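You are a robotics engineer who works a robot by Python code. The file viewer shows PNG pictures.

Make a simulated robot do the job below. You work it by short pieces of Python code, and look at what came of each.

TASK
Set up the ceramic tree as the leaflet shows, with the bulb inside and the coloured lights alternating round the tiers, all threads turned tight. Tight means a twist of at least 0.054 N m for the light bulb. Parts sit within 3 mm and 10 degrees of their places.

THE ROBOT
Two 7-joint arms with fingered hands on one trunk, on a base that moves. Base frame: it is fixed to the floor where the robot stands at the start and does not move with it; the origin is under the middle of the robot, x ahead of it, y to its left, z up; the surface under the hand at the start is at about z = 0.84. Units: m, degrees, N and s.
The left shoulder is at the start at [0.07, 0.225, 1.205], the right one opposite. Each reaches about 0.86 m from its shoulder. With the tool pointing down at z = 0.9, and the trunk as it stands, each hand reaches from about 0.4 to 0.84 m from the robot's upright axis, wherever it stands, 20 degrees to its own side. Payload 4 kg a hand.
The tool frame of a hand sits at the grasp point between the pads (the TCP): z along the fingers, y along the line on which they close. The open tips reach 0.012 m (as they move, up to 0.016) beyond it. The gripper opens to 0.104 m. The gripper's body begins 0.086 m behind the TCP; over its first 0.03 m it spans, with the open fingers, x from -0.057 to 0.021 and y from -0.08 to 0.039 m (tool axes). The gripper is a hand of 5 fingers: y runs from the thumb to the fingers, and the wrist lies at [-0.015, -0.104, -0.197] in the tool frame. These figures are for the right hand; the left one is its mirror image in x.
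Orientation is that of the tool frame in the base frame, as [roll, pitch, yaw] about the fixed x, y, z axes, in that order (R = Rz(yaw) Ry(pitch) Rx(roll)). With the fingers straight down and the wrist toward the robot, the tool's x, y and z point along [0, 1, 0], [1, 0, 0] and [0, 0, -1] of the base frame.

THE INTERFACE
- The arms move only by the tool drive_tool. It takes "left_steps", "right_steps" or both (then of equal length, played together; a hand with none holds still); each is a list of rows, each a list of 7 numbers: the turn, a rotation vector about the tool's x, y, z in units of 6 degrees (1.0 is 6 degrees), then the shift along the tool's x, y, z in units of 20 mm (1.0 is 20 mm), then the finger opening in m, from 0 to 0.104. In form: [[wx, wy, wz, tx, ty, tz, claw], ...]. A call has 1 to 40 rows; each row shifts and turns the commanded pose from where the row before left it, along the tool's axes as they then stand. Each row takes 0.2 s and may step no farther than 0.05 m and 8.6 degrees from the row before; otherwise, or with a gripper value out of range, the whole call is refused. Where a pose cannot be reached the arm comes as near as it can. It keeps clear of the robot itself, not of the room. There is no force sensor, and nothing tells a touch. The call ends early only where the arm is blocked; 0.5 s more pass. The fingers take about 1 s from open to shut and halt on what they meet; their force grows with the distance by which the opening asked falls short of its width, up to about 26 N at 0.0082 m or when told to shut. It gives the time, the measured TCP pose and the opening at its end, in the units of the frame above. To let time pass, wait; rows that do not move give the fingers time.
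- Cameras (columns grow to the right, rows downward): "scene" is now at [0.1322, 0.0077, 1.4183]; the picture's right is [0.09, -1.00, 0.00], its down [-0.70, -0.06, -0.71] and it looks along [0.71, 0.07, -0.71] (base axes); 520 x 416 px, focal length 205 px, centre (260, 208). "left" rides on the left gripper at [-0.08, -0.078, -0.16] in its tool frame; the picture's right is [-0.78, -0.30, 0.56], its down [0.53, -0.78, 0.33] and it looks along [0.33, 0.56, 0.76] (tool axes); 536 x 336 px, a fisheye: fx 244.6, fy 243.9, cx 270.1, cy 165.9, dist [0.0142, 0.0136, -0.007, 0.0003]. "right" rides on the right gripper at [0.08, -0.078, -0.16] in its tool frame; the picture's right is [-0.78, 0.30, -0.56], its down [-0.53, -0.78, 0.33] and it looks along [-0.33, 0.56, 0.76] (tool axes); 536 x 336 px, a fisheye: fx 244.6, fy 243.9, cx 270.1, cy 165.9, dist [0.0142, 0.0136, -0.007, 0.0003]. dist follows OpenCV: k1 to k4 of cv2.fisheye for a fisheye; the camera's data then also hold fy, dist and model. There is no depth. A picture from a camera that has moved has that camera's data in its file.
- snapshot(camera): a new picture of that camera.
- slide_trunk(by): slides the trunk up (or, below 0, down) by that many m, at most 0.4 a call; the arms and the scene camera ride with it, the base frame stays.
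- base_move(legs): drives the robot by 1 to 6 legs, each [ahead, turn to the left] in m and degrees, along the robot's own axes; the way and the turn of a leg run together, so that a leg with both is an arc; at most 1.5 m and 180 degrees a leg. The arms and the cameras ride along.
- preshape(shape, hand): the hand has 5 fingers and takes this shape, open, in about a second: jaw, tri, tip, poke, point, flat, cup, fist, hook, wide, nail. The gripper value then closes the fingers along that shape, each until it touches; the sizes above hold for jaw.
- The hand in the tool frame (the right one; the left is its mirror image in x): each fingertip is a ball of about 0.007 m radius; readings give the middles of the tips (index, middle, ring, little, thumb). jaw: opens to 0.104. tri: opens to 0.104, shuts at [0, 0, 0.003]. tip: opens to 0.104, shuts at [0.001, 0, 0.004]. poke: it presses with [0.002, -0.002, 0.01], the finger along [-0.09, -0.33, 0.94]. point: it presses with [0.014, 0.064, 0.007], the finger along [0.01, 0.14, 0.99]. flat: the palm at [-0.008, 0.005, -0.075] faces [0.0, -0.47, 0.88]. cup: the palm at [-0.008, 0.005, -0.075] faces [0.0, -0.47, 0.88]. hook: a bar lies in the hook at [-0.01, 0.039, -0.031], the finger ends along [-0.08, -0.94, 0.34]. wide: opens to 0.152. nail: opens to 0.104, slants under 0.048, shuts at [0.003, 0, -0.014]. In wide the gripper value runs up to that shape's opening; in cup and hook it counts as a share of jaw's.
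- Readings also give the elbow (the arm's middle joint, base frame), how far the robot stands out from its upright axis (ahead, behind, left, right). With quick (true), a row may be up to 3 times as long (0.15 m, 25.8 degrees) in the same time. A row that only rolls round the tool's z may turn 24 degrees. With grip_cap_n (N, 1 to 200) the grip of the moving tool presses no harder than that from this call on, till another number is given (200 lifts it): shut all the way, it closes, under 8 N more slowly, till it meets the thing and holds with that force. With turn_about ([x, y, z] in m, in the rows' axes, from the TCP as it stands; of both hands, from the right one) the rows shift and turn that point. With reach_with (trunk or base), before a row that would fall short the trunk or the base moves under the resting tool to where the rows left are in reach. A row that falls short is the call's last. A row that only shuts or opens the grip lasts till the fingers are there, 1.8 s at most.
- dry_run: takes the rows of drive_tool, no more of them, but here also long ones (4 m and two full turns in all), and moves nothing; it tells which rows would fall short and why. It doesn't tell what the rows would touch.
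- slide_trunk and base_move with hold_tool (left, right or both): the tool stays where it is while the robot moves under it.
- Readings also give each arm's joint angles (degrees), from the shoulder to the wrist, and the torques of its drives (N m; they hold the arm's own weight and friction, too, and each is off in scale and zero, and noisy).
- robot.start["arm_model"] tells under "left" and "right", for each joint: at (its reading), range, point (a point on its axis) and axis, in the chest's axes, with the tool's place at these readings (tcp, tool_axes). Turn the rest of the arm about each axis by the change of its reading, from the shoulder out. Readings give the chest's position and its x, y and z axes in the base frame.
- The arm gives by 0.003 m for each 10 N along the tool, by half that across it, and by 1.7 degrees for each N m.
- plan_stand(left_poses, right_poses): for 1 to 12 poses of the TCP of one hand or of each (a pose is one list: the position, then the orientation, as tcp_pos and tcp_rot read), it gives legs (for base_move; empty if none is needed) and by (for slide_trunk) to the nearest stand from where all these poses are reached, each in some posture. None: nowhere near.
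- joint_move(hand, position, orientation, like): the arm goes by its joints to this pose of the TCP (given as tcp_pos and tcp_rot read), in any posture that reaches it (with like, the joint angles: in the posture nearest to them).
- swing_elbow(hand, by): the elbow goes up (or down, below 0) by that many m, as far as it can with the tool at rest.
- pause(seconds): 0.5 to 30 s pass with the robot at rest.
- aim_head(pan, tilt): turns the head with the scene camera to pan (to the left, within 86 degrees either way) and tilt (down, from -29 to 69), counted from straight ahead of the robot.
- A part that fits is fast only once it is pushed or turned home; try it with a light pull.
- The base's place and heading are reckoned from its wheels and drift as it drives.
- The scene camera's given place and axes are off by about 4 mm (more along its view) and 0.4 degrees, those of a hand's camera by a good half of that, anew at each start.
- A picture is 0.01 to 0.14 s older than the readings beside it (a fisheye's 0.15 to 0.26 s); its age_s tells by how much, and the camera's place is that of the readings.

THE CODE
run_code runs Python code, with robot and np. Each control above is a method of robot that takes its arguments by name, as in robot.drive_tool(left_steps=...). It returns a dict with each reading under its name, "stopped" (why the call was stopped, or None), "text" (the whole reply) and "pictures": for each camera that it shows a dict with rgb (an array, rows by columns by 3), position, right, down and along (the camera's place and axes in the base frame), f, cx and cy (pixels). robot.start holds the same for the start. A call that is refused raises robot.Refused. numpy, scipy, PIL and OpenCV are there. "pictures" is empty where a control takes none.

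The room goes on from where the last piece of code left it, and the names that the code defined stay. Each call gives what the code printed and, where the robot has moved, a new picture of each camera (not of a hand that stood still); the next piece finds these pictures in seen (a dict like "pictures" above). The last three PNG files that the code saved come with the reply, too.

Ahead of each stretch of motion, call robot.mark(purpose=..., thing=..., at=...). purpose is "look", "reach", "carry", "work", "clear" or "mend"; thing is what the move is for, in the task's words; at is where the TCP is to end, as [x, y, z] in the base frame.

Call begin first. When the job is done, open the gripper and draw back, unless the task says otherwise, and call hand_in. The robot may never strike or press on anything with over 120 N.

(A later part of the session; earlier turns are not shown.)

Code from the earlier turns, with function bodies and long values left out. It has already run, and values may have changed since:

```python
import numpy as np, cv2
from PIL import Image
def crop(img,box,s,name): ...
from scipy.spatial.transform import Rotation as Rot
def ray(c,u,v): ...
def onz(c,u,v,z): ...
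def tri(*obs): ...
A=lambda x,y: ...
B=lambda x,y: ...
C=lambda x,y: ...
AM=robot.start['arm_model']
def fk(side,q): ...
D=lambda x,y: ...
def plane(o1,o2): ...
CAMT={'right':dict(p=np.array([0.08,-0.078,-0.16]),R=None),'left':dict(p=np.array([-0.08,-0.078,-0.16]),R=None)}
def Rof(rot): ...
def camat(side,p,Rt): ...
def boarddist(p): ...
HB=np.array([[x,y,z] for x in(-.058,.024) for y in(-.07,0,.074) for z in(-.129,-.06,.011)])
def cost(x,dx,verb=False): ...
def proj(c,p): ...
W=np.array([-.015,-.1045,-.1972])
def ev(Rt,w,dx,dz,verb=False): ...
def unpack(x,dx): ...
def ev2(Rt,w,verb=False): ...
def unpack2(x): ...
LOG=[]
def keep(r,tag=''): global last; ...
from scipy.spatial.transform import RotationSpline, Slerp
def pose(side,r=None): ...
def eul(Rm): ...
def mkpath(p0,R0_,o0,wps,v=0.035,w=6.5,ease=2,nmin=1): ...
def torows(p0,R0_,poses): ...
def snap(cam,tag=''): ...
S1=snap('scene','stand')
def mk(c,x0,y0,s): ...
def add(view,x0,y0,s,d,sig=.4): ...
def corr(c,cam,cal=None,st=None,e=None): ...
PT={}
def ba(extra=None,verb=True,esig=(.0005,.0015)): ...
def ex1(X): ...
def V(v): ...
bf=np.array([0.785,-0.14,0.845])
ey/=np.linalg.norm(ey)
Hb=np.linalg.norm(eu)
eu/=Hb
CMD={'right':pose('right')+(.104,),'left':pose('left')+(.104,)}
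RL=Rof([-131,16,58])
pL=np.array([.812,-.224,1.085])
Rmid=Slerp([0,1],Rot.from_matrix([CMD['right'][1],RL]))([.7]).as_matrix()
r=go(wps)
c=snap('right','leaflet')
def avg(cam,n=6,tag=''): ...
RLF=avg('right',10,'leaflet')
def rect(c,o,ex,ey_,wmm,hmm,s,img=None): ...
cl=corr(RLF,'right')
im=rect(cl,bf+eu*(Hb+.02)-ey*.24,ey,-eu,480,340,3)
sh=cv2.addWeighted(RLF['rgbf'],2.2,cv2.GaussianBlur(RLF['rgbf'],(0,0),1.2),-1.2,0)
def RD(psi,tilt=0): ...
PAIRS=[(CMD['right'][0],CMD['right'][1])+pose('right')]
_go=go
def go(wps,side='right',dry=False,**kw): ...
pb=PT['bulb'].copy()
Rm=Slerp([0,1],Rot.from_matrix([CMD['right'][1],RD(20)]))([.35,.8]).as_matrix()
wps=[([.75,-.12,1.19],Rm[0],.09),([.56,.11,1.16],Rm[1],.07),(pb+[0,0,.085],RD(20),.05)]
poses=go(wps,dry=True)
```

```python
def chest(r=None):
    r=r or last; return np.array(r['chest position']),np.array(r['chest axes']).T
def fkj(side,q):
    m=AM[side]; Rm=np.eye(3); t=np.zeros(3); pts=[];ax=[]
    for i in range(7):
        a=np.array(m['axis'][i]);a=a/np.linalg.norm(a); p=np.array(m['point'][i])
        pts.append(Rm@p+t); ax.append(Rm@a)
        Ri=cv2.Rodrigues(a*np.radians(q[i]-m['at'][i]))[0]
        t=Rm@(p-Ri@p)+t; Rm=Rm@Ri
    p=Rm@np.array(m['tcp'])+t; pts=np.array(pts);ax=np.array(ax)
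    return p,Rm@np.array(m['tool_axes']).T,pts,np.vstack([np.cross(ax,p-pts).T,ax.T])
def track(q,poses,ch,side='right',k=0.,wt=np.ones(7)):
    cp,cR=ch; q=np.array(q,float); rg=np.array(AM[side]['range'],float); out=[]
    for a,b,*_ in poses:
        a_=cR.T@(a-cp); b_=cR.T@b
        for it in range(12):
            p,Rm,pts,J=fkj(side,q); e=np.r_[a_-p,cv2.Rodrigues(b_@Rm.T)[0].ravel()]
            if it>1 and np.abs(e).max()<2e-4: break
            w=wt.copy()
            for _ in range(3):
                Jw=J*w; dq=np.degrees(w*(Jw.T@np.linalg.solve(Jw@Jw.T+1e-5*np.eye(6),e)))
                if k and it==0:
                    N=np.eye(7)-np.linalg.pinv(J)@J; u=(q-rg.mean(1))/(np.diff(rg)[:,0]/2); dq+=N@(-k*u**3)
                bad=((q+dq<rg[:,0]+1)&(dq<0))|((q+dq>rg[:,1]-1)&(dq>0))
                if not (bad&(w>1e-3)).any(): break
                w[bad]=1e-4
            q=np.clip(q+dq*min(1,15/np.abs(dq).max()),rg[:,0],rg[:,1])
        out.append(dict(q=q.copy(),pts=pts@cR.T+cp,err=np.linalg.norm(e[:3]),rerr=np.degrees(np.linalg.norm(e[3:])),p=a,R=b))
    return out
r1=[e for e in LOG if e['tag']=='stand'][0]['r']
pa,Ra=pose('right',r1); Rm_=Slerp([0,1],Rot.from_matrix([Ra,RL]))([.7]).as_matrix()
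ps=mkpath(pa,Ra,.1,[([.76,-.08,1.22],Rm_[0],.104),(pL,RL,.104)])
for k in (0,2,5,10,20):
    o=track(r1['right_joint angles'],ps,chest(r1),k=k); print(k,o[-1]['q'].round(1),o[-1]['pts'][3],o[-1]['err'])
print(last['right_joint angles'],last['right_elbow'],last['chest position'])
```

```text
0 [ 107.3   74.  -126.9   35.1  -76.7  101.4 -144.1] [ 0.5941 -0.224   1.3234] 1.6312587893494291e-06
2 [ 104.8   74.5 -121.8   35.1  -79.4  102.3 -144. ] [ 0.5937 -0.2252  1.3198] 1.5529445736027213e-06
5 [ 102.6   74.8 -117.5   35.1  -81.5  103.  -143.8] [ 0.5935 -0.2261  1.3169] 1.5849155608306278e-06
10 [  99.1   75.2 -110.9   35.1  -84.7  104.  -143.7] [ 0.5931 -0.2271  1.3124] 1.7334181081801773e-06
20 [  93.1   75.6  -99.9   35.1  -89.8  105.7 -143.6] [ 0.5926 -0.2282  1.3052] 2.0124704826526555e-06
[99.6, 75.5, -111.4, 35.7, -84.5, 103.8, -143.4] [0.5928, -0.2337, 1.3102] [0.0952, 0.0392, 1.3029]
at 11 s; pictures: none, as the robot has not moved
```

```python
def segd(p,a,b):
    t=np.clip(((p-a)@(b-a))/((b-a)@(b-a)),0,1); return np.linalg.norm(p-a-t[...,None]*(b-a),axis=-1)
RIBS=[(np.array([.603,y,.85]),np.array([.672,y,1.04])) for y in(-.016,-.272)]
def obst(p):
    p=np.atleast_2d(p); return np.min([boarddist(p)]+[segd(p,a,b) for a,b in RIBS],0)
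HB=np.array([[x,y,z] for x in(-.058,.024) for y in(-.06,0,.05) for z in(-.129,-.06)]+[[x,y,.011] for x in(-.04,.015) for y in(-.03,.03)])
def clear(o):
    pts=o['pts']; d=dict(up=obst(np.linspace(pts[1],pts[3],6)).min()-.06,elb=obst(pts[3])[0]-.075,fore=obst(np.linspace(pts[3],pts[5],8)).min()-.055,wr=obst(pts[5:7]).min()-.06,
       cam=obst(o['p']+o['R']@CAMT['right']['p'])[0]-.04,hand=obst(HB@o['R'].T+o['p']).min())
    return d
def rep(out):
    cs=[clear(o) for o in out]; Q=np.array([o['q'] for o in out])
    return ' '.join('%s %.0f'%(k,1e3*min(c[k] for c in cs)) for k in cs[0])+' | err %.0f'%(1e3*max(o['err'] for o in out))+' q4 %.0f..%.0f q6 %.0f q7 %.0f..%.0f'%(Q[:,3].min(),Q[:,3].max(),Q[:,5].max(),Q[:,6].min(),Q[:,6].max())+' end '+str(Q[-1].round())+' elbow '+str(out[-1]['pts'][3].round(2))
TREE=np.array([.725,-.50,0])
cp,cR=chest()
for back,dz in [(0,0),(0.08,0),(0.1,-.02)]:
    ch=(cp-back*cR[:,0]+[0,0,dz],cR); print('--- back',back,'shoulder',ch[0]+cR@[.07,-.225,0])
    q=np.array([80,45,-53,110,-117,90,-114.]); p=np.array([.6,.25,1.05]);Rr=RD(50)
    q=track(q,[(p,Rr)]*3,ch)[-1]['q']
    for name,tgt,psi,ang,psi2 in [('bulb',PT['bulb'],40,None,45),('K0',PT['K0'],68,330,-25),('F7',PT['F7'],55,90,70),('F4',PT['F4'],60,210,30),('K4',PT['K4'],60,30,20)]:
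        dst=TREE+[0,0,.92]+(0 if ang is None else .097*np.array([np.cos(np.radians(ang)),np.sin(np.radians(ang)),0]))
        w_=[] if name=='bulb' else [([.55,-.42,.98],RD((psi2+55)/2),.03),([.52,-.1,.96],RD(55),.03),([.50,.12,.96],RD(psi),.03)]
        ps=mkpath(p,Rr,.03,w_+[(tgt+[0,0,.05],RD(psi),.03),(tgt,RD(psi),.03)]); o=track(q,ps,ch,k=10); q=o[-1]['q']; p,Rr=ps[-1][:2]; print(name,len(ps),rep(o))
        ps=mkpath(p,Rr,.03,[(tgt+[0,0,.05],RD(psi),.03),([.50,.12,.96],RD(psi),.03),([.52,-.1,.96],RD(55),.03),([.55,-.42,.98],RD((psi2+55)/2),.03),(dst+[0,0,.05],RD(psi2),.03),(dst,RD(psi2),.03)]); o=track(q,ps,ch,k=10); q=o[-1]['q']; p,Rr=ps[-1][:2]; print('   ->',ang,len(ps),rep(o))
```

```text
--- back 0 shoulder [ 0.3021 -0.0736  1.3029]
bulb 10 up 23 elb 8 fore 28 wr 98 cam 203 hand 92 | err 61 q4 124..143 q6 86 q7 -121..-87 end [  59.   55.  -95.  133. -160.   80.  -88.] elbow [ 0.61 -0.14  1.2 ]
   -> None 28 up 30 elb 15 fore 35 wr 44 cam 102 hand 23 | err 55 q4 5..143 q6 84 q7 -146..-87 end [ -12.   77. -137.   14.  -82.  -83. -115.] elbow [ 0.5  -0.32  1.22]
K0 37 up 58 elb 43 fore 56 wr 65 cam 99 hand 31 | err 24 q4 8..143 q6 58 q7 -170..-108 end [  71.    6. -104.   64. -135.   42. -122.] elbow [0.54 0.13 1.19]
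   -> 330 41 up 76 elb 61 fore 44 wr 69 cam 32 hand 30 | err 19 q4 29..143 q6 57 q7 -138..-50 end [  -4.   87.  -92.   29. -141.  -27.  -50.] elbow [ 0.53 -0.31  1.26]
F7 36 up 30 elb 15 fore 35 wr 57 cam 55 hand 22 | err 49 q4 32..143 q6 75 q7 -170..-56 end [  71.   45. -112.  128. -162.   70.  -87.] elbow [ 0.62 -0.07  1.22]
   -> 90 29 up 41 elb 26 fore -52 wr -58 cam 51 hand 2 | err 468 q4 113..143 q6 74 q7 -138..-71 end [ -45.   92.    2.  113. -150.   17. -134.] elbow [ 0.55 -0.29  1.3 ]
F4 32 up -4 elb -19 fore -56 wr -63 cam 56 hand -3 | err 434 q4 99..141 q6 84 q7 -150..-104 end [  56.   30.  -94.  107. -161.   68. -104.] elbow [ 0.58 -0.01  1.14]
   -> 210 32 up -3 elb -18 fore 2 wr 58 cam 150 hand 21 | err 556 q4 108..141 q6 73 q7 -134..-98 end [ -39.   81.   -3.  141. -164.   68.  -98.] elbow [ 0.51 -0.32  1.25]
K4 31 up -7 elb -22 fore -2 wr 54 cam 149 hand 22 | err 548 q4 103..141 q6 74 q7 -127..-91 end [  48.   33.  -81.  103. -159.   64. -117.] elbow [ 0.57 -0.04  1.12]
   -> 30 35 up -7 elb -22 fore -18 wr -33 cam 17 hand 26 | err 466 q4 60..140 q6 70 q7 -136..-94 end [ -41.   72.  -10.   62. -140.   -7. -134.] elbow [ 0.48 -0.34  1.21]
--- back 0.08 shoulder [ 0.2447 -0.1293  1.3029]
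bulb 10 up 51 elb 36 fore 56 wr 98 cam 203 hand 92 | err 0 q4 107..129 q6 79 q7 -129..-78 end [  70.   49. -112.  121. -163.   69.  -79.] elbow [ 0.56 -0.15  1.22]
   -> None 28 up 69 elb 54 fore 73 wr 78 cam 102 hand 23 | err 3 q4 8..140 q6 73 q7 -139..-80 end [  -0.   77. -111.    8. -120.  -76. -106.] elbow [ 0.46 -0.36  1.21]
K0 37 up 82 elb 67 fore 81 wr 81 cam 99 hand 31 | err 0 q4 22..138 q6 52 q7 -170..-111 end [  69.   -8.  -99.   28. -111.   34. -156.] elbow [0.42 0.13 1.18]
   -> 330 41 up 104 elb 89 fore 67 wr 80 cam 32 hand 30 | err 16 q4 31..138 q6 49 q7 -153..-32 end [ -66.   95.  -21.   39. -156.  -19.  -37.] elbow [ 0.49 -0.35  1.3 ]
F7 36 up 50 elb 35 fore 55 wr 69 cam 55 hand 22 | err 10 q4 38..138 q6 65 q7 -171..-40 end [  64.   43. -105.  114. -162.   61.  -95.] elbow [ 0.55 -0.12  1.19]
   -> 90 29 up 51 elb 36 fore 56 wr 63 cam 51 hand 2 | err 4 q4 37..138 q6 66 q7 -143..-95 end [ -57.   91.  -15.   38. -163.  -68. -121.] elbow [ 0.48 -0.36  1.29]
F4 32 up 63 elb 48 fore 65 wr 64 cam 56 hand -3 | err 0 q4 40..138 q6 61 q7 -170..-104 end [  68.   25. -102.   92. -151.   55. -104.] elbow [ 0.53 -0.02  1.18]
   -> 210 32 up 64 elb 49 fore 69 wr 81 cam 150 hand 21 | err 0 q4 45..138 q6 61 q7 -136..-104 end [  27.   92. -144.   45. -104.  -67. -122.] elbow [ 0.46 -0.38  1.29]
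K4 31 up 62 elb 47 fore 65 wr 82 cam 149 hand 22 | err 0 q4 49..138 q6 57 q7 -168..-109 end [  69.   27. -101.   86. -146.   49. -111.] elbow [ 0.54 -0.03  1.19]
   -> 30 35 up 64 elb 49 fore 59 wr 73 cam 17 hand 26 | err 11 q4 37..138 q6 57 q7 -135..-80 end [ -51.   90.  -18.   38. -160.  -39.  -82.] elbow [ 0.48 -0.36  1.29]
--- back 0.1 shoulder [ 0.2303 -0.1432  1.2829]
bulb 10 up 53 elb 38 fore 58 wr 98 cam 203 hand 92 | err 0 q4 103..126 q6 79 q7 -132..-95 end [  53.   51.  -87.  120. -161.   73.  -95.] elbow [ 0.53 -0.19  1.15]
   -> None 28 up 53 elb 38 fore 58 wr 78 cam 102 hand 23 | err 0 q4 17..139 q6 78 q7 -137..-96 end [   3.   83.  -93.   17. -140.  -72. -105.] elbow [ 0.46 -0.38  1.22]
K0 37 up 65 elb 50 fore 70 wr 81 cam 99 hand 31 | err 2 q4 17..137 q6 55 q7 -167..-109 end [  72.  -13. -108.   17.  -90.   33. -167.] elbow [0.38 0.13 1.18]
   -> 330 41 up 122 elb 107 fore 65 wr 80 cam 32 hand 30 | err 15 q4 18..137 q6 45 q7 -166..-32 end [ -63.  100.  -30.   40. -148.  -20.  -38.] elbow [ 0.49 -0.34  1.29]
F7 36 up 48 elb 33 fore 53 wr 69 cam 55 hand 22 | err 8 q4 39..138 q6 67 q7 -170..-41 end [  61.   43.  -97.  113. -158.   62. -102.] elbow [ 0.54 -0.14  1.16]
   -> 90 29 up 49 elb 34 fore 54 wr 64 cam 51 hand 2 | err 0 q4 38..138 q6 67 q7 -144..-102 end [ -58.   93.  -15.   38. -162.  -69. -119.] elbow [ 0.48 -0.36  1.27]
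F4 32 up 61 elb 46 fore 65 wr 64 cam 56 hand -3 | err 0 q4 42..137 q6 64 q7 -170..-111 end [  67.   25.  -97.   90. -147.   56. -111.] elbow [ 0.52 -0.03  1.16]
   -> 210 32 up 65 elb 50 fore 70 wr 81 cam 150 hand 21 | err 0 q4 50..137 q6 61 q7 -143..-110 end [  13.   97. -122.   50. -114.  -62. -121.] elbow [ 0.45 -0.39  1.3 ]
K4 31 up 63 elb 48 fore 68 wr 82 cam 149 hand 22 | err 0 q4 54..138 q6 59 q7 -171..-117 end [  69.   27.  -97.   84. -142.   50. -117.] elbow [ 0.52 -0.04  1.17]
   -> 30 35 up 64 elb 49 fore 60 wr 73 cam 17 hand 26 | err 9 q4 38..138 q6 57 q7 -142..-76 end [ -42.   93.  -26.   39. -162.  -39.  -79.] elbow [ 0.47 -0.37  1.28]
at 11 s; pictures: none, as the robot has not moved
```

```python
def chest_at(x,y,h,z=1.303): return np.array([x,y,z]),Rot.from_euler('z',h,degrees=True).as_matrix()
def rep(out):
    cs=[clear(o) for o in out]; Q=np.array([o['q'] for o in out])
    return ' '.join('%s %.0f'%(k,1e3*min(c[k] for c in cs)) for k in cs[0] if k!='up')+' | err %.0f '%(1e3*max(o['err'] for o in out))+' '.join('%.0f:%.0f'%(a,b) for a,b in zip(Q.min(0),Q.max(0)))+' step %.0f'%np.abs(np.diff(Q,axis=0)).max()
def circ(a,r): return r*np.array([np.cos(np.radians(a)),np.sin(np.radians(a)),0])
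for (x,y,h) in [(.03,-.13,45),(.07,-.10,25)]:
  for q in (np.array([80,45,-53,110,-117,90,-114.]),np.array([80,45,-53,110,63,-90,66.])):
    ch=chest_at(x,y,h); print('--- stand',x,y,h,'shoulder',ch[0]+ch[1]@[.07,-.225,0],q[4:])
    p=np.array([.484,.168,1.1]);Rr=RD(40)
    q=track(q,[(p,Rr)]*3,ch)[-1]['q']
    for name,psi,ang,psi2 in [('bulb',40,None,70),('F3',65,330,-10),('F7',55,90,60),('F4',60,210,10),('K4',60,30,20),('F5',60,270,-10),('F6',60,150,20)]:
        tgt=PT[name]
        dst=TREE+[0,0,.92]+(0 if ang is None else circ(ang,.097))
        w_=[] if name=='bulb' else [([.57,-.46,.99],RD((psi2+35)/2),.03),([.54,-.3,.97],RD(30),.03),([.52,.05,.96],RD(45),.03)]
        ps=mkpath(p,Rr,.03,w_+[(tgt+[0,0,.05],RD(psi),.03),(tgt,RD(psi),.03)]); o=track(q,ps,ch,k=10); q=o[-1]['q']; p,Rr=ps[-1][:2]; print(name,len(ps),rep(o))
        ps=mkpath(p,Rr,.03,[(tgt+[0,0,.05],RD(psi),.03),([.52,.05,.96],RD(45),.03),([.54,-.3,.97],RD(30),.03),([.57,-.46,.99],RD((psi2+35)/2),.03),(dst+[0,0,.05],RD(psi2),.03),(dst,RD(psi2),.03)]); o=track(q,ps,ch,k=10); q=o[-1]['q']; p,Rr=ps[-1][:2]; print('   ->',ang,len(ps),rep(o))
print([onz(S1,u,v,z) for u,v,z in[(50,348,.8),(55,400,0),(60,222,0),(0,335,.8)]])
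```

```text
--- stand 0.03 -0.13 45 shoulder [ 0.2386 -0.2396  1.303 ] [-117.   90. -114.]
bulb 9 elb 41 fore 61 wr 134 cam 237 hand 108 | err 0 63:74 35:38 -96:-73 103:116 -156:-136 71:94 -104:-90 step 4
   -> None 29 elb 42 fore 62 wr 88 cam 143 hand 20 | err 3 -55:71 35:130 -111:-17 39:140 -162:-149 -68:74 -129:-90 step 30
F3 38 elb 184 fore 15 wr -39 cam 131 hand 25 | err 322 -66:-17 96:146 -87:41 43:137 -146:-48 -67:24 -172:-126 step 22
   -> 330 38 elb 191 fore 49 wr 8 cam 54 hand 25 | err 319 -66:65 102:142 -112:43 55:125 -133:-76 -18:25 -159:-70 step 63
F7 33 elb 60 fore 80 wr 88 cam 68 hand 21 | err 0 -40:99 26:135 -135:-43 58:140 -158:-99 -46:63 -165:-76 step 45
   -> 90 31 elb 61 fore 81 wr 59 cam 35 hand 10 | err 0 -8:78 27:131 -115:-59 69:140 -161:-145 -41:64 -129:-95 step 14
F4 34 elb 83 fore 91 wr 62 cam 43 hand 8 | err 0 -9:96 6:138 -132:-61 63:140 -158:-91 -40:63 -163:-92 step 41
   -> 210 32 elb 90 fore 102 wr 89 cam 112 hand 25 | err 0 40:82 7:134 -120:-104 64:140 -163:-125 -16:63 -125:-95 step 9
K4 31 elb 81 fore 95 wr 88 cam 115 hand 24 | err 0 39:92 7:134 -129:-102 55:140 -159:-124 -16:62 -145:-93 step 11
   -> 30 36 elb 89 fore 88 wr 82 cam 20 hand 25 | err 0 -36:82 8:134 -111:-33 57:140 -163:-128 -23:63 -122:-86 step 13
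F5 34 elb 208 fore 15 wr -39 cam 6 hand 26 | err 292 -64:26 101:145 -98:34 63:136 -144:-50 -66:21 -172:-91 step 27
   -> 270 34 elb 223 fore 49 wr -2 cam 93 hand 25 | err 288 -65:66 103:141 -113:38 68:127 -137:-77 -16:24 -155:-98 step 64
F6 32 elb 69 fore 89 wr 88 cam 97 hand 25 | err 0 13:97 21:137 -132:-95 71:140 -158:-90 -29:62 -168:-92 step 48
   -> 150 29 elb 70 fore 90 wr 84 cam 67 hand 25 | err 0 41:78 21:134 -115:-101 86:140 -161:-132 -10:64 -129:-97 step 14
--- stand 0.03 -0.13 45 shoulder [ 0.2386 -0.2396  1.303 ] [ 63. -90.  66.]
bulb 9 elb 38 fore 58 wr 134 cam 237 hand 108 | err 0 52:72 34:37 -83:-72 103:116 20:43 -95:-75 75:81 step 4
   -> None 29 elb 36 fore 56 wr 88 cam 143 hand 20 | err 0 33:70 35:134 -131:-73 38:140 -22:29 -80:68 60:107 step 14
F3 38 elb 39 fore 59 wr 89 cam 131 hand 25 | err 0 50:65 -1:135 -125:-79 43:140 -1:39 -70:64 40:86 step 12
   -> 330 38 elb 36 fore 56 wr 89 cam 54 hand 25 | err 0 -23:63 -1:134 -109:-48 48:140 -17:38 -73:12 40:139 step 17
F7 33 elb 46 fore 66 wr 88 cam 68 hand 21 | err 0 -13:81 28:131 -119:-58 58:140 14:37 -68:29 51:130 step 21
   -> 90 31 elb 40 fore 60 wr 59 cam 35 hand 10 | err 0 39:63 28:134 -111:-79 69:140 -16:30 -71:40 71:102 step 10
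F4 34 elb 41 fore 61 wr 62 cam 43 hand 8 | err 0 46:64 7:135 -110:-82 63:140 -4:35 -70:38 53:81 step 9
   -> 210 32 elb 36 fore 56 wr 89 cam 112 hand 25 | err 0 30:68 8:135 -124:-69 64:140 -18:33 -74:12 52:112 step 9
K4 31 elb 36 fore 56 wr 88 cam 115 hand 24 | err 0 45:67 7:134 -122:-74 55:140 -3:36 -72:10 42:102 step 10
   -> 30 36 elb 37 fore 57 wr 82 cam 20 hand 25 | err 0 22:61 8:136 -111:-64 57:140 -25:35 -74:21 42:125 step 10
F5 34 elb 39 fore 59 wr 75 cam 6 hand 26 | err 0 22:62 15:136 -111:-76 63:140 -5:33 -71:19 57:116 step 9
   -> 270 34 elb 36 fore 56 wr 89 cam 93 hand 25 | err 0 29:60 15:135 -115:-69 68:140 -15:31 -74:10 55:121 step 9
F6 32 elb 38 fore 58 wr 88 cam 97 hand 25 | err 0 49:61 22:134 -115:-81 71:140 10:31 -71:10 59:110 step 8
   -> 150 29 elb 36 fore 56 wr 84 cam 67 hand 25 | err 0 30:62 22:136 -117:-69 86:140 -20:30 -73:9 58:112 step 7
--- stand 0.07 -0.1 25 shoulder [ 0.2285 -0.2743  1.303 ] [-117.   90. -114.]
bulb 9 elb 58 fore 78 wr 134 cam 237 hand 108 | err 0 69:78 11:14 -106:-80 95:108 -152:-135 68:91 -105:-91 step 5
   -> None 29 elb 60 fore 80 wr 88 cam 143 hand 20 | err 47 -58:81 11:126 -109:-20 59:138 -155:-105 -60:71 -169:-91 step 33
F3 38 elb 49 fore 69 wr 89 cam 131 hand 25 | err 38 -64:73 -22:121 -106:-16 41:138 -155:-105 -56:71 -158:-110 step 36
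   -> 330 38 elb 58 fore 78 wr 89 cam 54 hand 25 | err 28 16:73 -22:118 -105:-38 41:138 -155:-94 13:67 -160:-104 step 30
F7 33 elb 47 fore 67 wr 88 cam 68 hand 21 | err 84 -6:68 5:123 -102:-42 61:138 -154:-86 -28:71 -168:-108 step 42
   -> 90 31 elb 65 fore 85 wr 59 cam 35 hand 10 | err 0 -65:77 5:125 -105:-9 71:138 -155:-113 -41:66 -159:-100 step 32
F4 34 elb 50 fore 70 wr 62 cam 43 hand 8 | err 0 -62:73 -19:123 -106:-11 48:138 -155:-110 -40:70 -157:-109 step 25
   -> 210 32 elb 93 fore 105 wr 89 cam 112 hand 25 | err 0 -3:83 -18:119 -111:-62 50:138 -155:-111 -13:63 -150:-96 step 15
K4 31 elb 50 fore 70 wr 88 cam 115 hand 24 | err 0 5:73 -19:121 -103:-66 38:138 -155:-112 -10:71 -153:-109 step 20
   -> 30 36 elb 93 fore 92 wr 82 cam 20 hand 25 | err 19 -65:83 -19:130 -111:-4 40:138 -156:-112 -25:63 -153:-93 step 21
F5 34 elb 46 fore 66 wr 75 cam 6 hand 26 | err 11 -65:69 -9:122 -103:-5 63:138 -154:-132 -18:73 -122:-97 step 20
   -> 270 34 elb 81 fore 100 wr 89 cam 93 hand 25 | err 0 10:80 -9:118 -108:-63 65:138 -155:-83 3:64 -162:-98 step 25
F6 32 elb 49 fore 69 wr 88 cam 97 hand 25 | err 26 6:71 -2:122 -104:-65 75:138 -155:-84 -13:70 -169:-109 step 33
   -> 150 29 elb 77 fore 96 wr 84 cam 67 hand 25 | err 0 7:79 -1:120 -107:-59 77:138 -155:-117 -6:64 -148:-99 step 19
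--- stand 0.07 -0.1 25 shoulder [ 0.2285 -0.2743  1.303 ] [ 63. -90.  66.]
bulb 9 elb 52 fore 72 wr 134 cam 237 hand 108 | err 0 57:76 13:14 -92:-78 95:108 21:43 -93:-73 73:77 step 3
   -> None 29 elb 47 fore 67 wr 88 cam 143 hand 20 | err 49 -51:60 13:121 -90:4 59:138 -9:39 -79:57 46:76 step 22
F3 38 elb 58 fore 78 wr 89 cam 131 hand 25 | err 42 -61:64 -22:119 -85:8 40:138 -8:40 -77:53 33:80 step 39
   -> 330 38 elb 52 fore 72 wr 89 cam 54 hand 25 | err 21 -64:62 -22:127 -82:-8 40:138 19:59 -76:14 33:124 step 18
F7 33 elb 86 fore 106 wr 88 cam 68 hand 21 | err 11 -64:47 4:118 -75:-7 65:138 10:28 -81:21 47:121 step 19
   -> 90 31 elb 83 fore 91 wr 59 cam 35 hand 10 | err 0 -64:46 4:118 -75:13 71:138 -20:28 -81:37 47:98 step 23
F4 34 elb 54 fore 74 wr 62 cam 43 hand 8 | err 0 -60:59 -18:119 -85:1 48:138 13:35 -76:35 41:73 step 19
   -> 210 32 elb 61 fore 81 wr 89 cam 112 hand 25 | err 0 14:58 -18:119 -80:-65 50:138 18:29 -78:7 41:83 step 10
K4 31 elb 66 fore 86 wr 88 cam 115 hand 24 | err 0 21:59 -20:119 -79:-66 38:138 23:33 -78:5 30:77 step 12
   -> 30 36 elb 65 fore 85 wr 82 cam 20 hand 25 | err 24 -62:59 -19:121 -79:1 40:138 14:42 -78:18 31:101 step 15
F5 34 elb 65 fore 85 wr 75 cam 6 hand 26 | err 20 -62:55 -9:119 -84:-2 63:138 22:42 -78:14 43:84 step 18
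   -> 270 34 elb 66 fore 86 wr 89 cam 93 hand 25 | err 0 -43:54 -9:119 -80:-22 65:138 14:40 -78:6 43:99 step 15
F6 32 elb 67 fore 87 wr 88 cam 97 hand 25 | err 0 -36:53 -1:119 -79:-27 75:138 22:39 -78:4 45:95 step 19
   -> 150 29 elb 69 fore 89 wr 84 cam 67 hand 25 | err 0 5:52 -1:119 -79:-56 77:138 13:28 -78:3 44:85 step 11
[array([-0.195 ,  0.6422,  0.8   ]), array([-0.6216,  0.8972,  0.    ]), array([-0.44,  2.42,  0.  ]), array([-0.3076,  0.7826,  0.8   ])]
at 11 s; pictures: none, as the robot has not moved
```

```python
robot.mark(purpose='look',thing='floor behind the robot',at=list(pL))
keep(robot.aim_head(pan=86,tilt=50))
c=snap('scene','behind'); crop(c['rgb'],(0,0,520,416),2,'a.png')
robot.mark(purpose='reach',thing='light bulb',at=[float(x) for x in PT['bulb']])
r=keep(robot.preshape(shape='tri',hand='right')); print(r['right_fingertips'],r['right_opening'])
c=snap('right','leaflet_tri')
print([proj(LOG[-2]['c'],np.array(p)) for p in [(-.4,.25,0),(-.4,.25,1.2),(-.45,0,0)]])
```

```text
[[0.008, 0.0586, 0.003], [-0.0091, 0.0585, 0.0043], [-0.025, -0.0072, -0.0522], [-0.0369, -0.0092, -0.0562], [0.0002, -0.0589, 0.0022]] 0.1022
[array([217.4066, 304.9741]), array([138.1451, 164.079 ]), array([182.8657, 331.6493])]
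at 14 s; pictures: scene, a.png
```

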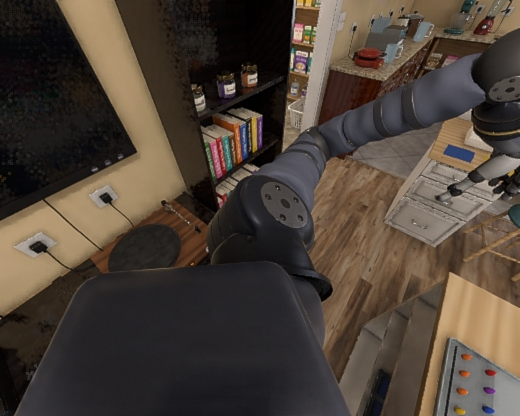

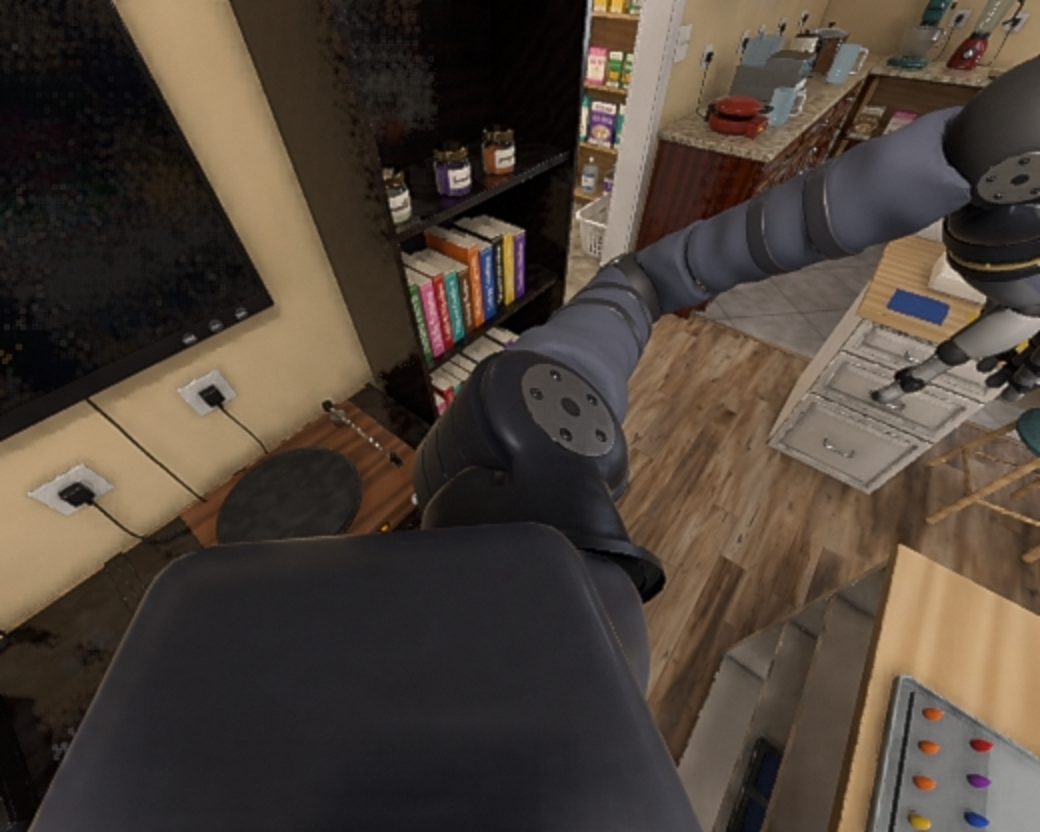

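```python
SB=[e for e in LOG if e['tag']=='behind'][0]['c']
crop(S1['rgb'],(0,300,130,416),6,'a.png')
crop(cv2.convertScaleAbs(SB['rgb'],alpha=2.2),(0,100,260,416),3,'b.png')
a,b=onz(V('S1'),50,348,0),onz(V('S1'),56,400,0); print(a,b)
sb=corr(SB,'scene'); print(sb['position'])
for nm,(u,v) in dict(nearfront=(200,130),nearfront2=(216,200),farfront=(287,75),farfront2=(283,140),back=(150,95),back2=(185,190),tv=(136,151),cab1=(185,192),cab2=(0,315),tt=(163,202)).items():
    o,d=ray(sb,u,v); print(nm,'bearing',np.degrees(np.arctan2(d[1],d[0])).round(1),[ (o+d*(x-o[0])/d[0]).round(2) for x in(-.62,-.9)])
```

```text
[-0.6077  1.2217  0.    ] [-0.6073  0.9083  0.    ]
[0.0806 0.1385 1.5084]
nearfront bearing 147.1 [array([-0.62,  0.59,  1.07]), array([-0.9 ,  0.77,  0.9 ])]
nearfront2 bearing 147.4 [array([-0.62,  0.59,  0.65]), array([-0.9 ,  0.76,  0.31])]
farfront bearing 123.2 [array([-0.62,  1.21,  1.13]), array([-0.9 ,  1.64,  0.98])]
farfront2 bearing 122.7 [array([-0.62,  1.23,  0.73]), array([-0.9 ,  1.66,  0.42])]
back bearing 156.5 [array([-0.62,  0.44,  1.25]), array([-0.9 ,  0.57,  1.15])]
back2 bearing 156.9 [array([-0.62,  0.44,  0.84]), array([-0.9 ,  0.56,  0.58])]
tv bearing 164.9 [array([-0.62,  0.33,  1.11]), array([-0.9 ,  0.4 ,  0.95])]
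cab1 bearing 157.2 [array([-0.62,  0.43,  0.83]), array([-0.9 ,  0.55,  0.56])]
cab2 bearing -151.4 [array([-0.62, -0.24,  0.83]), array([-0.9 , -0.4 ,  0.56])]
tt bearing 165.0 [array([-0.62,  0.33,  0.85]), array([-0.9 ,  0.4 ,  0.59])]
at 14 s; pictures: a.png, b.png
```

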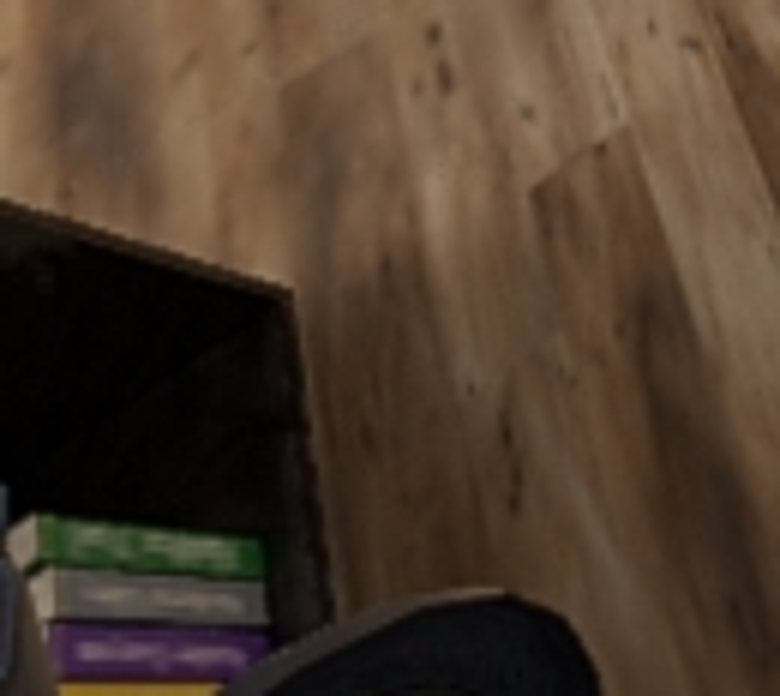

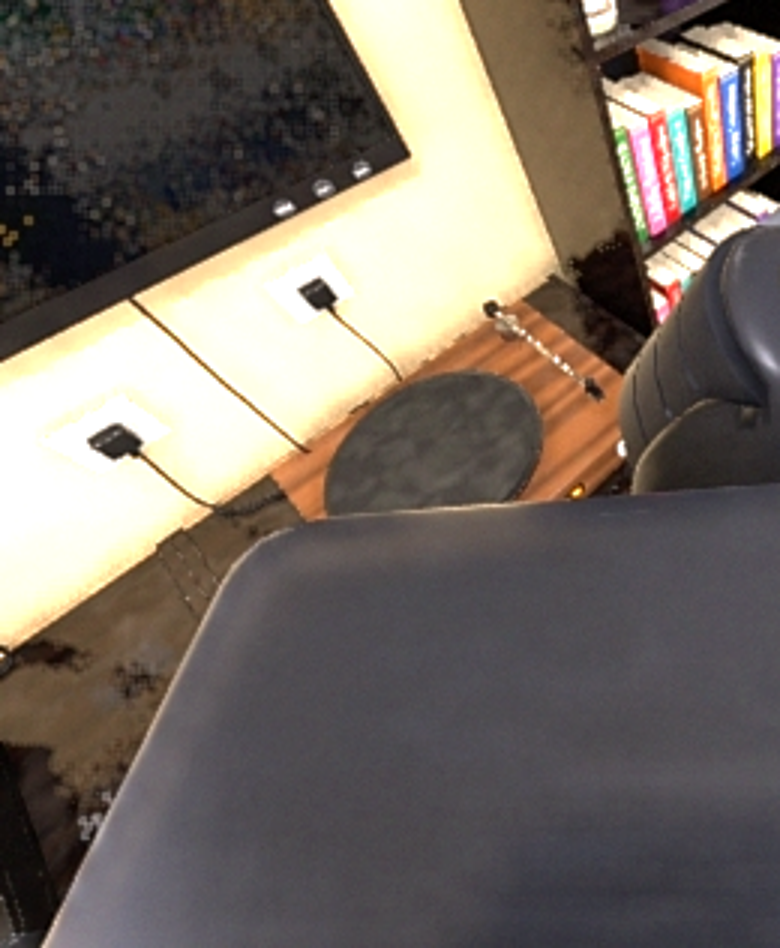

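```python
keep(robot.aim_head(pan=-5,tilt=52))
Rm=Slerp([0,1],Rot.from_matrix([CMD['right'][1],RD(35)]))([.45]).as_matrix()
wps=[([.76,-.10,1.20],Rm[0],.09),([.66,.2,1.22],RD(35),.07)]
poses=go(wps,dry=True); o=track(last['right_joint angles'],poses,chest(),k=10); print(rep(o),o[-1]['q'],o[-1]['pts'][3])
if min(min(clear(x).values()) for x in o)>.03:
    r=go(wps); print(r['right_elbow'])
    R2=avg('right',3,'over')
```

```text
18 rows: every row is in reach
elb 133 fore 145 wr 208 cam 243 hand 107 | err 0 100:110 64:90 -109:-79 40:118 -110:-87 87:110 -142:-118 step 10 [ 100.462    64.096   -80.412   118.0883 -109.8482   87.4043 -118.3574] [ 0.6168 -0.17    1.3356]
t 20.4 stopped None pos [0.6602 0.199  1.2198] err mm [ 0.2 -1.  -0.2] deg [ 0.1 -0.1  0. ] open 0.0694 q [117.4, 64.3, -100.8, 118.3, -106.1, 79.6, -116.0]
[0.6074, -0.1813, 1.3742]
at 20 s; pictures: scene, right
```

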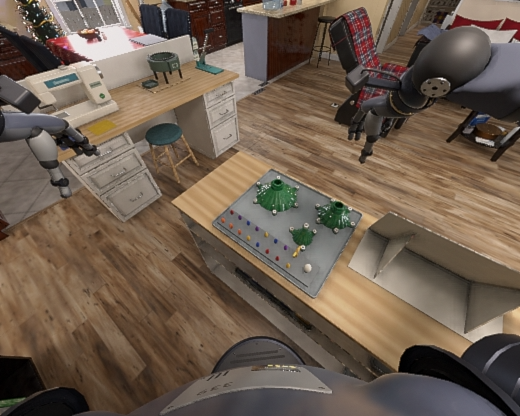

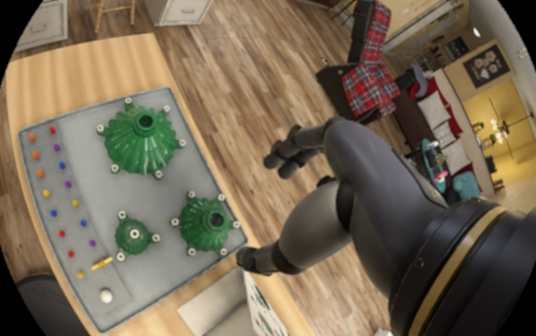

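```python
for k in (0,3,10): print(k,track([99.6,75.5,-111.4,35.7,-84.5,103.8,-143.4],poses,chest(),k=k)[-1]['q'].round())
S2=avg('scene',3,'over')
print(last['robot x, y, heading'])
r=keep(robot.base_move(legs=[[0,24.5],[-.184,0],[0,-24]])); print(r['text'])
CMD['right']=pose('right')+(CMD['right'][2],); PAIRS=[]
R3=avg('right',3,'stand2'); S3=avg('scene',3,'stand2'); L3=avg('left',3,'stand2')
```

```text
0 [ 117.   64. -101.  118. -106.   80. -116.]
3 [ 110.   64.  -92.  118. -108.   83. -117.]
10 [ 100.   64.  -80.  118. -110.   87. -118.]
[0.0959, 0.0418, 44.4]
time: 24.8
left_tcp_pos: [0.1435, 0.4169, 1.2417]
left_tcp_rot: [179.9, 0.0, 134.6]
left_opening: 0.1037
left_shape: jaw
left_fingertips: [[-0.006, 0.0577, 0.0025], [0.011, 0.0592, 0.0043], [0.0278, 0.0595, -0.0002], [0.0432, 0.0569, -0.0193], [0.0, -0.0601, 0.002]]
left_joint angles: [57.7, 59.8, -20.5, 123.9, 67.6, -107.6, 41.3]
left_joint torques: [10.11, 4.85, 5.98, -0.38, -0.58, 0.55, 0.04]
left_elbow: [-0.1686, 0.39, 1.2287]
right_tcp_pos: [0.591, 0.0342, 1.2188]
right_tcp_rot: [179.9, -0.1, 125.7]
right_opening: 0.0694
right_shape: tri
right_fingertips: [[0.0089, 0.0425, 0.0032], [-0.0094, 0.0423, 0.0042], [-0.0235, -0.0069, -0.0544], [-0.0352, -0.0075, -0.0614], [0.0009, -0.0427, 0.0023]]
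right_joint angles: [117.3, 64.4, -100.6, 118.4, -106.1, 79.7, -116.0]
right_joint torques: [11.37, -4.19, 5.63, -2.21, -0.67, -0.35, -0.01]
right_elbow: [0.542, -0.3461, 1.3745]
trunk travel left (down, up): [-0.799, 0.141]
robot x, y, heading: [0.027, -0.1297, 44.7]
stands out: [0.586, 0.27, 0.587, 0.586]
chest position: [0.0285, -0.1287, 1.3033]
chest axes: [[0.7124, 0.7017, 0.0], [-0.7017, 0.7124, 0.0008], [0.0006, -0.0006, 1.0]]
head pan, tilt: [-5.1, 52.0]
at 25 s; pictures: scene, right, left
```

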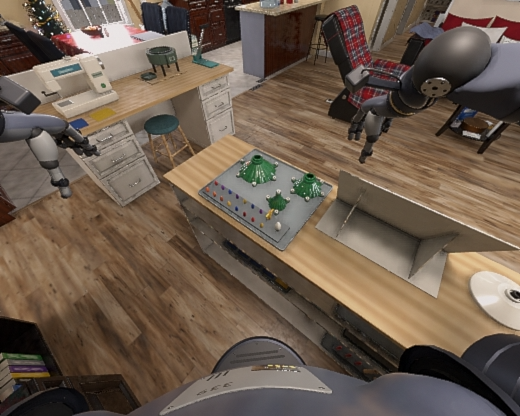

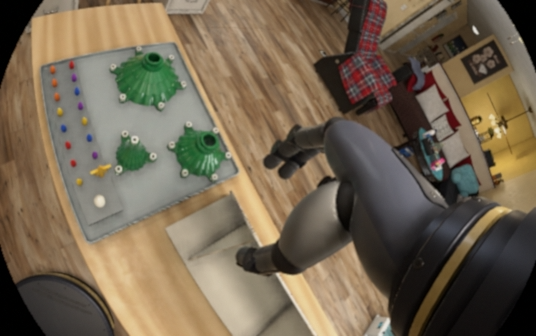

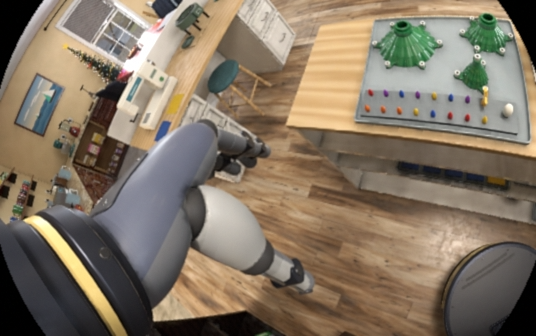

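```python
def track(q,poses,ch,side='right',k=25.,m=35.):
    cp,cR=ch; q=np.array(q,float); rg=np.array(AM[side]['range'],float); out=[]
    for a,b,*_ in poses:
        a_=cR.T@(a-cp); b_=cR.T@b
        for it in range(12):
            p,Rm,pts,J=fkj(side,q); e=np.r_[a_-p,cv2.Rodrigues(b_@Rm.T)[0].ravel()]
            if it>1 and np.abs(e).max()<2e-4: break
            w=np.ones(7)
            for _ in range(3):
                Jw=J*w; dq=np.degrees(w*(Jw.T@np.linalg.solve(Jw@Jw.T+1e-5*np.eye(6),e)))
                if k and it==0:
                    N=np.eye(7)-np.linalg.pinv(J)@J; g=np.maximum(m-(q-rg[:,0]),0)/m-np.maximum(m-(rg[:,1]-q),0)/m; dq+=N@(k*g)
                bad=((q+dq<rg[:,0]+1)&(dq<0))|((q+dq>rg[:,1]-1)&(dq>0))
                if not (bad&(w>1e-3)).any(): break
                w[bad]=1e-4
            q=np.clip(q+dq*min(1,15/np.abs(dq).max()),rg[:,0],rg[:,1])
        out.append(dict(q=q.copy(),pts=pts@cR.T+cp,err=np.linalg.norm(e[:3]),rerr=np.degrees(np.linalg.norm(e[3:])),p=a,R=b))
    return out
pa,Ra=pose('right',r1); Rm_=Slerp([0,1],Rot.from_matrix([Ra,RL]))([.7]).as_matrix()
ps=mkpath(pa,Ra,.1,[([.76,-.08,1.22],Rm_[0],.104),(pL,RL,.104)])
for k,m in ((10,35),(25,35),(25,25),(60,20)): print(k,m,track(r1['right_joint angles'],ps,chest(r1),k=k,m=m)[-1]['q'].round(),track([99.6,75.5,-111.4,35.7,-84.5,103.8,-143.4],poses,chest(r1),k=k,m=m)[-1]['q'].round())
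ch=chest(); q0=np.array(last['right_joint angles'])
for q in (q0,q0*[1,1,1,1,1,-1,1]+[0,0,0,0,180,0,180],np.array([80,45,-53,110,63,-90,66.])):
    print('---',q)
    p,Rr=CMD['right'][:2]
    q=track(q,[(p,Rr)]*3,ch,k=0)[-1]['q']
    for name,psi,ang,psi2 in [('bulb',40,None,70),('F3',65,330,-10),('F7',55,90,60),('F4',60,210,10),('K4',60,30,20),('F5',60,270,-10),('F6',60,150,20)]:
        tgt=PT[name]
        dst=TREE+[0,0,.92]+(0 if ang is None else circ(ang,.097))
        w_=[([.52,.13,1.12],RD(40),.03)] if name=='bulb' else [([.57,-.46,.99],RD((psi2+35)/2),.03),([.54,-.3,.97],RD(30),.03),([.52,.05,.96],RD(45),.03)]
        ps=mkpath(p,Rr,.03,w_+[(tgt+[0,0,.05],RD(psi),.03),(tgt,RD(psi),.03)]); o=track(q,ps,ch,k=15,m=25); q=o[-1]['q']; p,Rr=ps[-1][:2]; print(name,len(ps),rep(o))
        ps=mkpath(p,Rr,.03,[(tgt+[0,0,.05],RD(psi),.03),([.52,.05,.96],RD(45),.03),([.54,-.3,.97],RD(30),.03),([.57,-.46,.99],RD((psi2+35)/2),.03),(dst+[0,0,.05],RD(psi2),.03),(dst,RD(psi2),.03)]); o=track(q,ps,ch,k=15,m=25); q=o[-1]['q']; p,Rr=ps[-1][:2]; print('   ->',ang,len(ps),rep(o),o[-1]['pts'][3].round(2))
```

```text
10 35 [ 105.   74. -123.   35.  -79.  102. -144.] [ 121.   64. -105.  118. -105.   78. -116.]
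25 35 [ 103.   75. -118.   35.  -81.  103. -144.] [ 125.   63. -109.  118. -104.   76. -115.]
25 25 [ 107.   74. -125.   35.  -78.  102. -144.] [ 123.   64. -107.  118. -105.   77. -116.]
60 20 [ 108.   74. -129.   35.  -76.  101. -144.] [ 127.   63. -113.  118. -104.   75. -115.]
--- [ 117.3   64.4 -100.6  118.4 -106.1   79.7 -116. ]
bulb 14 elb 83 fore 96 wr 132 cam 235 hand 61 | err 0 80:117 30:64 -118:-101 103:119 -150:-107 64:79 -115:-75 step 4
   -> None 29 elb 89 fore 100 wr 88 cam 143 hand 20 | err 4 -60:94 30:130 -126:-12 38:139 -164:-127 -68:65 -147:-75 step 46 [ 0.48 -0.47  1.29]
F3 38 elb 185 fore 22 wr -32 cam 131 hand 25 | err 320 -66:-27 95:147 -83:41 42:134 -150:-50 -67:24 -172:-124 step 26
   -> 330 38 elb 189 fore 48 wr 6 cam 54 hand 25 | err 317 -66:1 103:143 -93:43 54:116 -131:-74 -34:25 -161:-71 step 32 [ 0.51 -0.43  1.33]
F7 33 elb 88 fore 101 wr 88 cam 68 hand 21 | err 0 -43:109 23:134 -144:-40 57:139 -158:-103 -44:59 -167:-75 step 39
   -> 90 31 elb 93 fore 86 wr 59 cam 35 hand 10 | err 0 -19:94 23:130 -126:-51 68:139 -158:-127 -42:58 -147:-85 step 15 [ 0.49 -0.45  1.35]
F4 34 elb 230 fore 68 wr 39 cam 43 hand 8 | err 518 -21:31 104:131 -96:-53 70:125 -147:-88 -42:1 -168:-122 step 15
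   -> 210 32 elb 234 fore 56 wr 19 cam 112 hand 25 | err 516 29:70 99:134 -119:-79 86:139 -161:-127 -16:48 -149:-101 step 31 [ 0.37 -0.53  1.37]
K4 31 elb 117 fore 108 wr 88 cam 115 hand 24 | err 0 42:99 5:133 -134:-107 55:139 -158:-122 -14:59 -135:-89 step 10
   -> 30 36 elb 118 fore 87 wr 82 cam 20 hand 25 | err 0 -41:92 6:133 -125:-29 56:140 -158:-122 -23:59 -141:-85 step 12 [ 0.5  -0.44  1.33]
F5 34 elb 207 fore 23 wr -31 cam 6 hand 26 | err 286 -64:28 102:147 -98:34 62:133 -142:-52 -66:20 -171:-92 step 27
   -> 270 34 elb 227 fore 49 wr 7 cam 93 hand 25 | err 332 -65:-10 104:142 -87:38 68:109 -97:-77 -32:24 -153:-105 step 29 [ 0.48 -0.46  1.36]
F6 32 elb 242 fore 21 wr -33 cam 97 hand 25 | err 280 -57:-9 105:147 -91:27 70:135 -94:-49 -66:17 -172:-112 step 16
   -> 150 29 elb 248 fore 66 wr 10 cam 67 hand 25 | err 275 -59:-1 113:141 -89:34 91:123 -92:-79 -36:24 -158:-134 step 30 [ 0.46 -0.46  1.41]
--- [ 117.3   64.4 -100.6  118.4   73.9  -79.7   64. ]
bulb 14 elb 80 fore 95 wr 132 cam 235 hand 61 | err 0 79:117 30:64 -117:-101 103:119 30:73 -79:-64 65:104 step 4
   -> None 29 elb 83 fore 97 wr 88 cam 143 hand 20 | err 0 11:91 31:129 -125:-77 37:139 11:44 -66:68 41:103 step 14 [ 0.47 -0.47  1.28]
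F3 38 elb 197 fore 14 wr -30 cam 131 hand 25 | err 338 -59:37 92:147 -105:18 42:139 15:164 1:65 -46:61 step 34
   -> 330 38 elb 187 fore -11 wr -57 cam 54 hand 25 | err 334 -65:-12 104:147 -88:21 54:139 54:158 -5:47 -23:107 step 16 [ 0.51 -0.42  1.33]
F7 33 elb 199 fore 50 wr 22 cam 68 hand 21 | err 268 -55:9 103:139 -94:1 57:139 53:161 15:47 -41:103 step 22
   -> 90 31 elb 212 fore 33 wr 2 cam 35 hand 10 | err 264 -56:-13 108:141 -88:1 68:139 46:162 23:53 -25:52 step 14 [ 0.51 -0.42  1.36]
F4 34 elb 219 fore 14 wr -28 cam 43 hand 8 | err 324 -59:-11 109:146 -89:13 70:139 48:164 7:48 -36:51 step 13
   -> 210 32 elb 237 fore -18 wr -59 cam 112 hand 25 | err 320 -64:-13 109:147 -90:15 86:139 91:161 1:48 -23:44 step 10 [ 0.48 -0.45  1.39]
K4 31 elb 238 fore 5 wr -40 cam 115 hand 24 | err 321 -58:-12 111:143 -90:15 88:139 92:162 2:48 -35:40 step 13
   -> 30 36 elb 189 fore -19 wr -63 cam 20 hand 25 | err 317 -64:-13 107:143 -88:17 59:140 55:162 -3:48 -24:81 step 12 [ 0.52 -0.41  1.34]
F5 34 elb 200 fore 22 wr -17 cam 6 hand 26 | err 294 -58:3 106:145 -93:10 62:139 54:163 13:49 -39:79 step 16
   -> 270 34 elb 234 fore -20 wr -56 cam 93 hand 25 | err 291 -63:-11 104:147 -89:11 68:139 84:161 7:48 -23:75 step 12 [ 0.48 -0.45  1.36]
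F6 32 elb 239 fore 29 wr -0 cam 97 hand 25 | err 269 -58:-12 105:143 -90:8 70:139 87:163 18:48 -35:68 step 12
   -> 150 29 elb 235 fore -13 wr -31 cam 67 hand 25 | err 266 -63:-13 114:145 -89:8 99:139 92:161 14:47 -24:31 step 9 [ 0.48 -0.44  1.41]
--- [ 80.  45. -53. 110.  63. -90.  66.]
bulb 14 elb 40 fore 60 wr 132 cam 235 hand 61 | err 0 55:80 34:60 -86:-56 103:119 21:64 -97:-74 58:83 step 4
   -> None 29 elb 39 fore 59 wr 88 cam 143 hand 20 | err 0 46:60 35:132 -125:-83 37:139 -10:29 -78:68 61:92 step 14 [ 0.48 -0.47  1.28]
F3 38 elb 40 fore 60 wr 89 cam 131 hand 25 | err 0 46:66 -1:134 -122:-80 42:139 -4:42 -70:65 41:95 step 12
   -> 330 38 elb 41 fore 61 wr 89 cam 54 hand 25 | err 0 -26:67 -1:134 -109:-43 48:139 -1:42 -70:13 42:142 step 17 [ 0.48 -0.46  1.32]
F7 33 elb 60 fore 80 wr 88 cam 68 hand 21 | err 0 -16:79 26:130 -112:-54 57:139 10:35 -64:27 63:134 step 23
   -> 90 31 elb 62 fore 82 wr 59 cam 35 hand 10 | err 0 15:79 26:130 -113:-72 68:139 7:35 -64:40 56:84 step 11 [ 0.47 -0.48  1.33]
F4 34 elb 116 fore 93 wr 62 cam 43 hand 8 | err 0 16:95 4:134 -131:-76 62:139 11:51 -59:38 42:91 step 9
   -> 210 32 elb 118 fore 112 wr 89 cam 112 hand 25 | err 0 36:91 5:134 -126:-107 64:139 22:56 -59:17 49:91 step 9 [ 0.38 -0.53  1.38]
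K4 31 elb 117 fore 108 wr 88 cam 115 hand 24 | err 0 40:95 5:133 -131:-107 55:139 22:58 -59:14 42:91 step 10
   -> 30 36 elb 118 fore 89 wr 82 cam 20 hand 25 | err 0 -31:92 6:133 -126:-33 56:140 19:58 -59:23 47:101 step 12 [ 0.49 -0.45  1.32]
F5 34 elb 104 fore 90 wr 74 cam 6 hand 26 | err 0 -25:99 11:137 -134:-41 62:139 22:66 -59:20 35:97 step 16
   -> 270 34 elb 106 fore 112 wr 89 cam 93 hand 25 | err 0 14:91 12:136 -126:-92 68:139 22:62 -59:15 52:92 step 10 [ 0.45 -0.49  1.35]
F6 32 elb 93 fore 106 wr 88 cam 97 hand 25 | err 0 23:103 18:134 -137:-100 70:139 22:67 -59:16 27:92 step 15
   -> 150 29 elb 96 fore 108 wr 84 cam 67 hand 25 | err 0 38:92 18:133 -126:-100 86:139 22:50 -59:12 47:92 step 9 [ 0.37 -0.54  1.37]
at 25 s; pictures: none, as the robot has not moved
```

```python
def drypts(pts,side='right'):
    p0,Rr,o0=CMD[side]; rows=torows(p0,Rr,[(np.array(a,float),b,.03) for a,b in pts])
    try: d=robot.dry_run(**{side+'_steps':rows}); return d['text'].split('\n'+side+' fingertips')[0]
    except robot.Refused as e: return 'refused '+str(e)
for name,psi,ang,psi2 in [('bulb',40,None,70),('bulb',40,None,0),('F7',55,330,-10),('F7',55,90,60),('F7',55,30,20),('F7',55,210,10)]:
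    tgt=PT[name]; dst=TREE+[0,0,.92]+(0 if ang is None else circ(ang,.097))
    via=[([.52,.05,.96],RD(45)),([.54,-.3,.97],RD(30)),([.57,-.46,.99],RD((psi2+35)/2))]
    pts=[([.52,.13,1.12],RD(40)),(tgt+[0,0,.03],RD(psi))]+via+[(dst+[0,0,.05],RD(psi2)),(dst,RD(psi2)),(dst+[0,0,.05],RD(psi2))]+via[::-1]+[(PT['F4'],RD(60))]
    print(name,ang,psi2,'front:',drypts(pts))
    via=[([.56,.05,1.16],RD(40)),([.66,-.2,1.17],RD(20)),([.68,-.44,1.15],RD((psi2+15)/2))]
    pts=[([.52,.13,1.12],RD(40)),(tgt+[0,0,.03],RD(psi))]+via+[(dst+[0,0,.05],RD(psi2)),(dst,RD(psi2)),(dst+[0,0,.05],RD(psi2))]+via[::-1]+[(PT['F4'],RD(60))]
    print(name,ang,psi2,'over:',drypts(pts))
```

```text
bulb None 70 front: right hand would fall short: row 7, 11, 12 (row 7: joint 5 at its end (1 is at the shoulder); short by 0.006 m and 0.0 degrees; another posture of the arm reaches the last pose; with reach_with the robot looks for a place from which the rows are in reach)
bulb None 70 over: right hand would fall short: row 5, 6, 7, 8, 9, 10 (row 5: joint 7 at its end (1 is at the shoulder); short by 0.122 m and 11.0 degrees; another posture of the arm reaches the last pose; with reach_with the robot looks for a place from which the rows are in reach)
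bulb None 0 front: every row is in reach
bulb None 0 over: every row is in reach
F7 330 -10 front: every row is in reach
F7 330 -10 over: every row is in reach
F7 90 60 front: every row is in reach
F7 90 60 over: right hand would fall short: row 5, 6, 7, 8, 9, 10 (row 5: joint 7 at its end (1 is at the shoulder); short by 0.113 m and 8.0 degrees; another posture of the arm reaches the last pose; with reach_with the robot looks for a place from which the rows are in reach)
F7 30 20 front: every row is in reach
F7 30 20 over: right hand would fall short: row 5, 6, 7, 8, 9 (row 5: joint 7 at its end (1 is at the shoulder); short by 0.028 m and 0.0 degrees; another posture of the arm reaches the last pose; with reach_with the robot looks for a place from which the rows are in reach)
F7 210 10 front: every row is in reach
F7 210 10 over: right hand would fall short: row 6, 7, 8, 9 (row 6: joint 7 at its end (1 is at the shoulder); short by 0.161 m and 3.0 degrees; another posture of the arm reaches the last pose; with reach_with the robot looks for a place from which the rows are in reach)
at 25 s; pictures: scene
```

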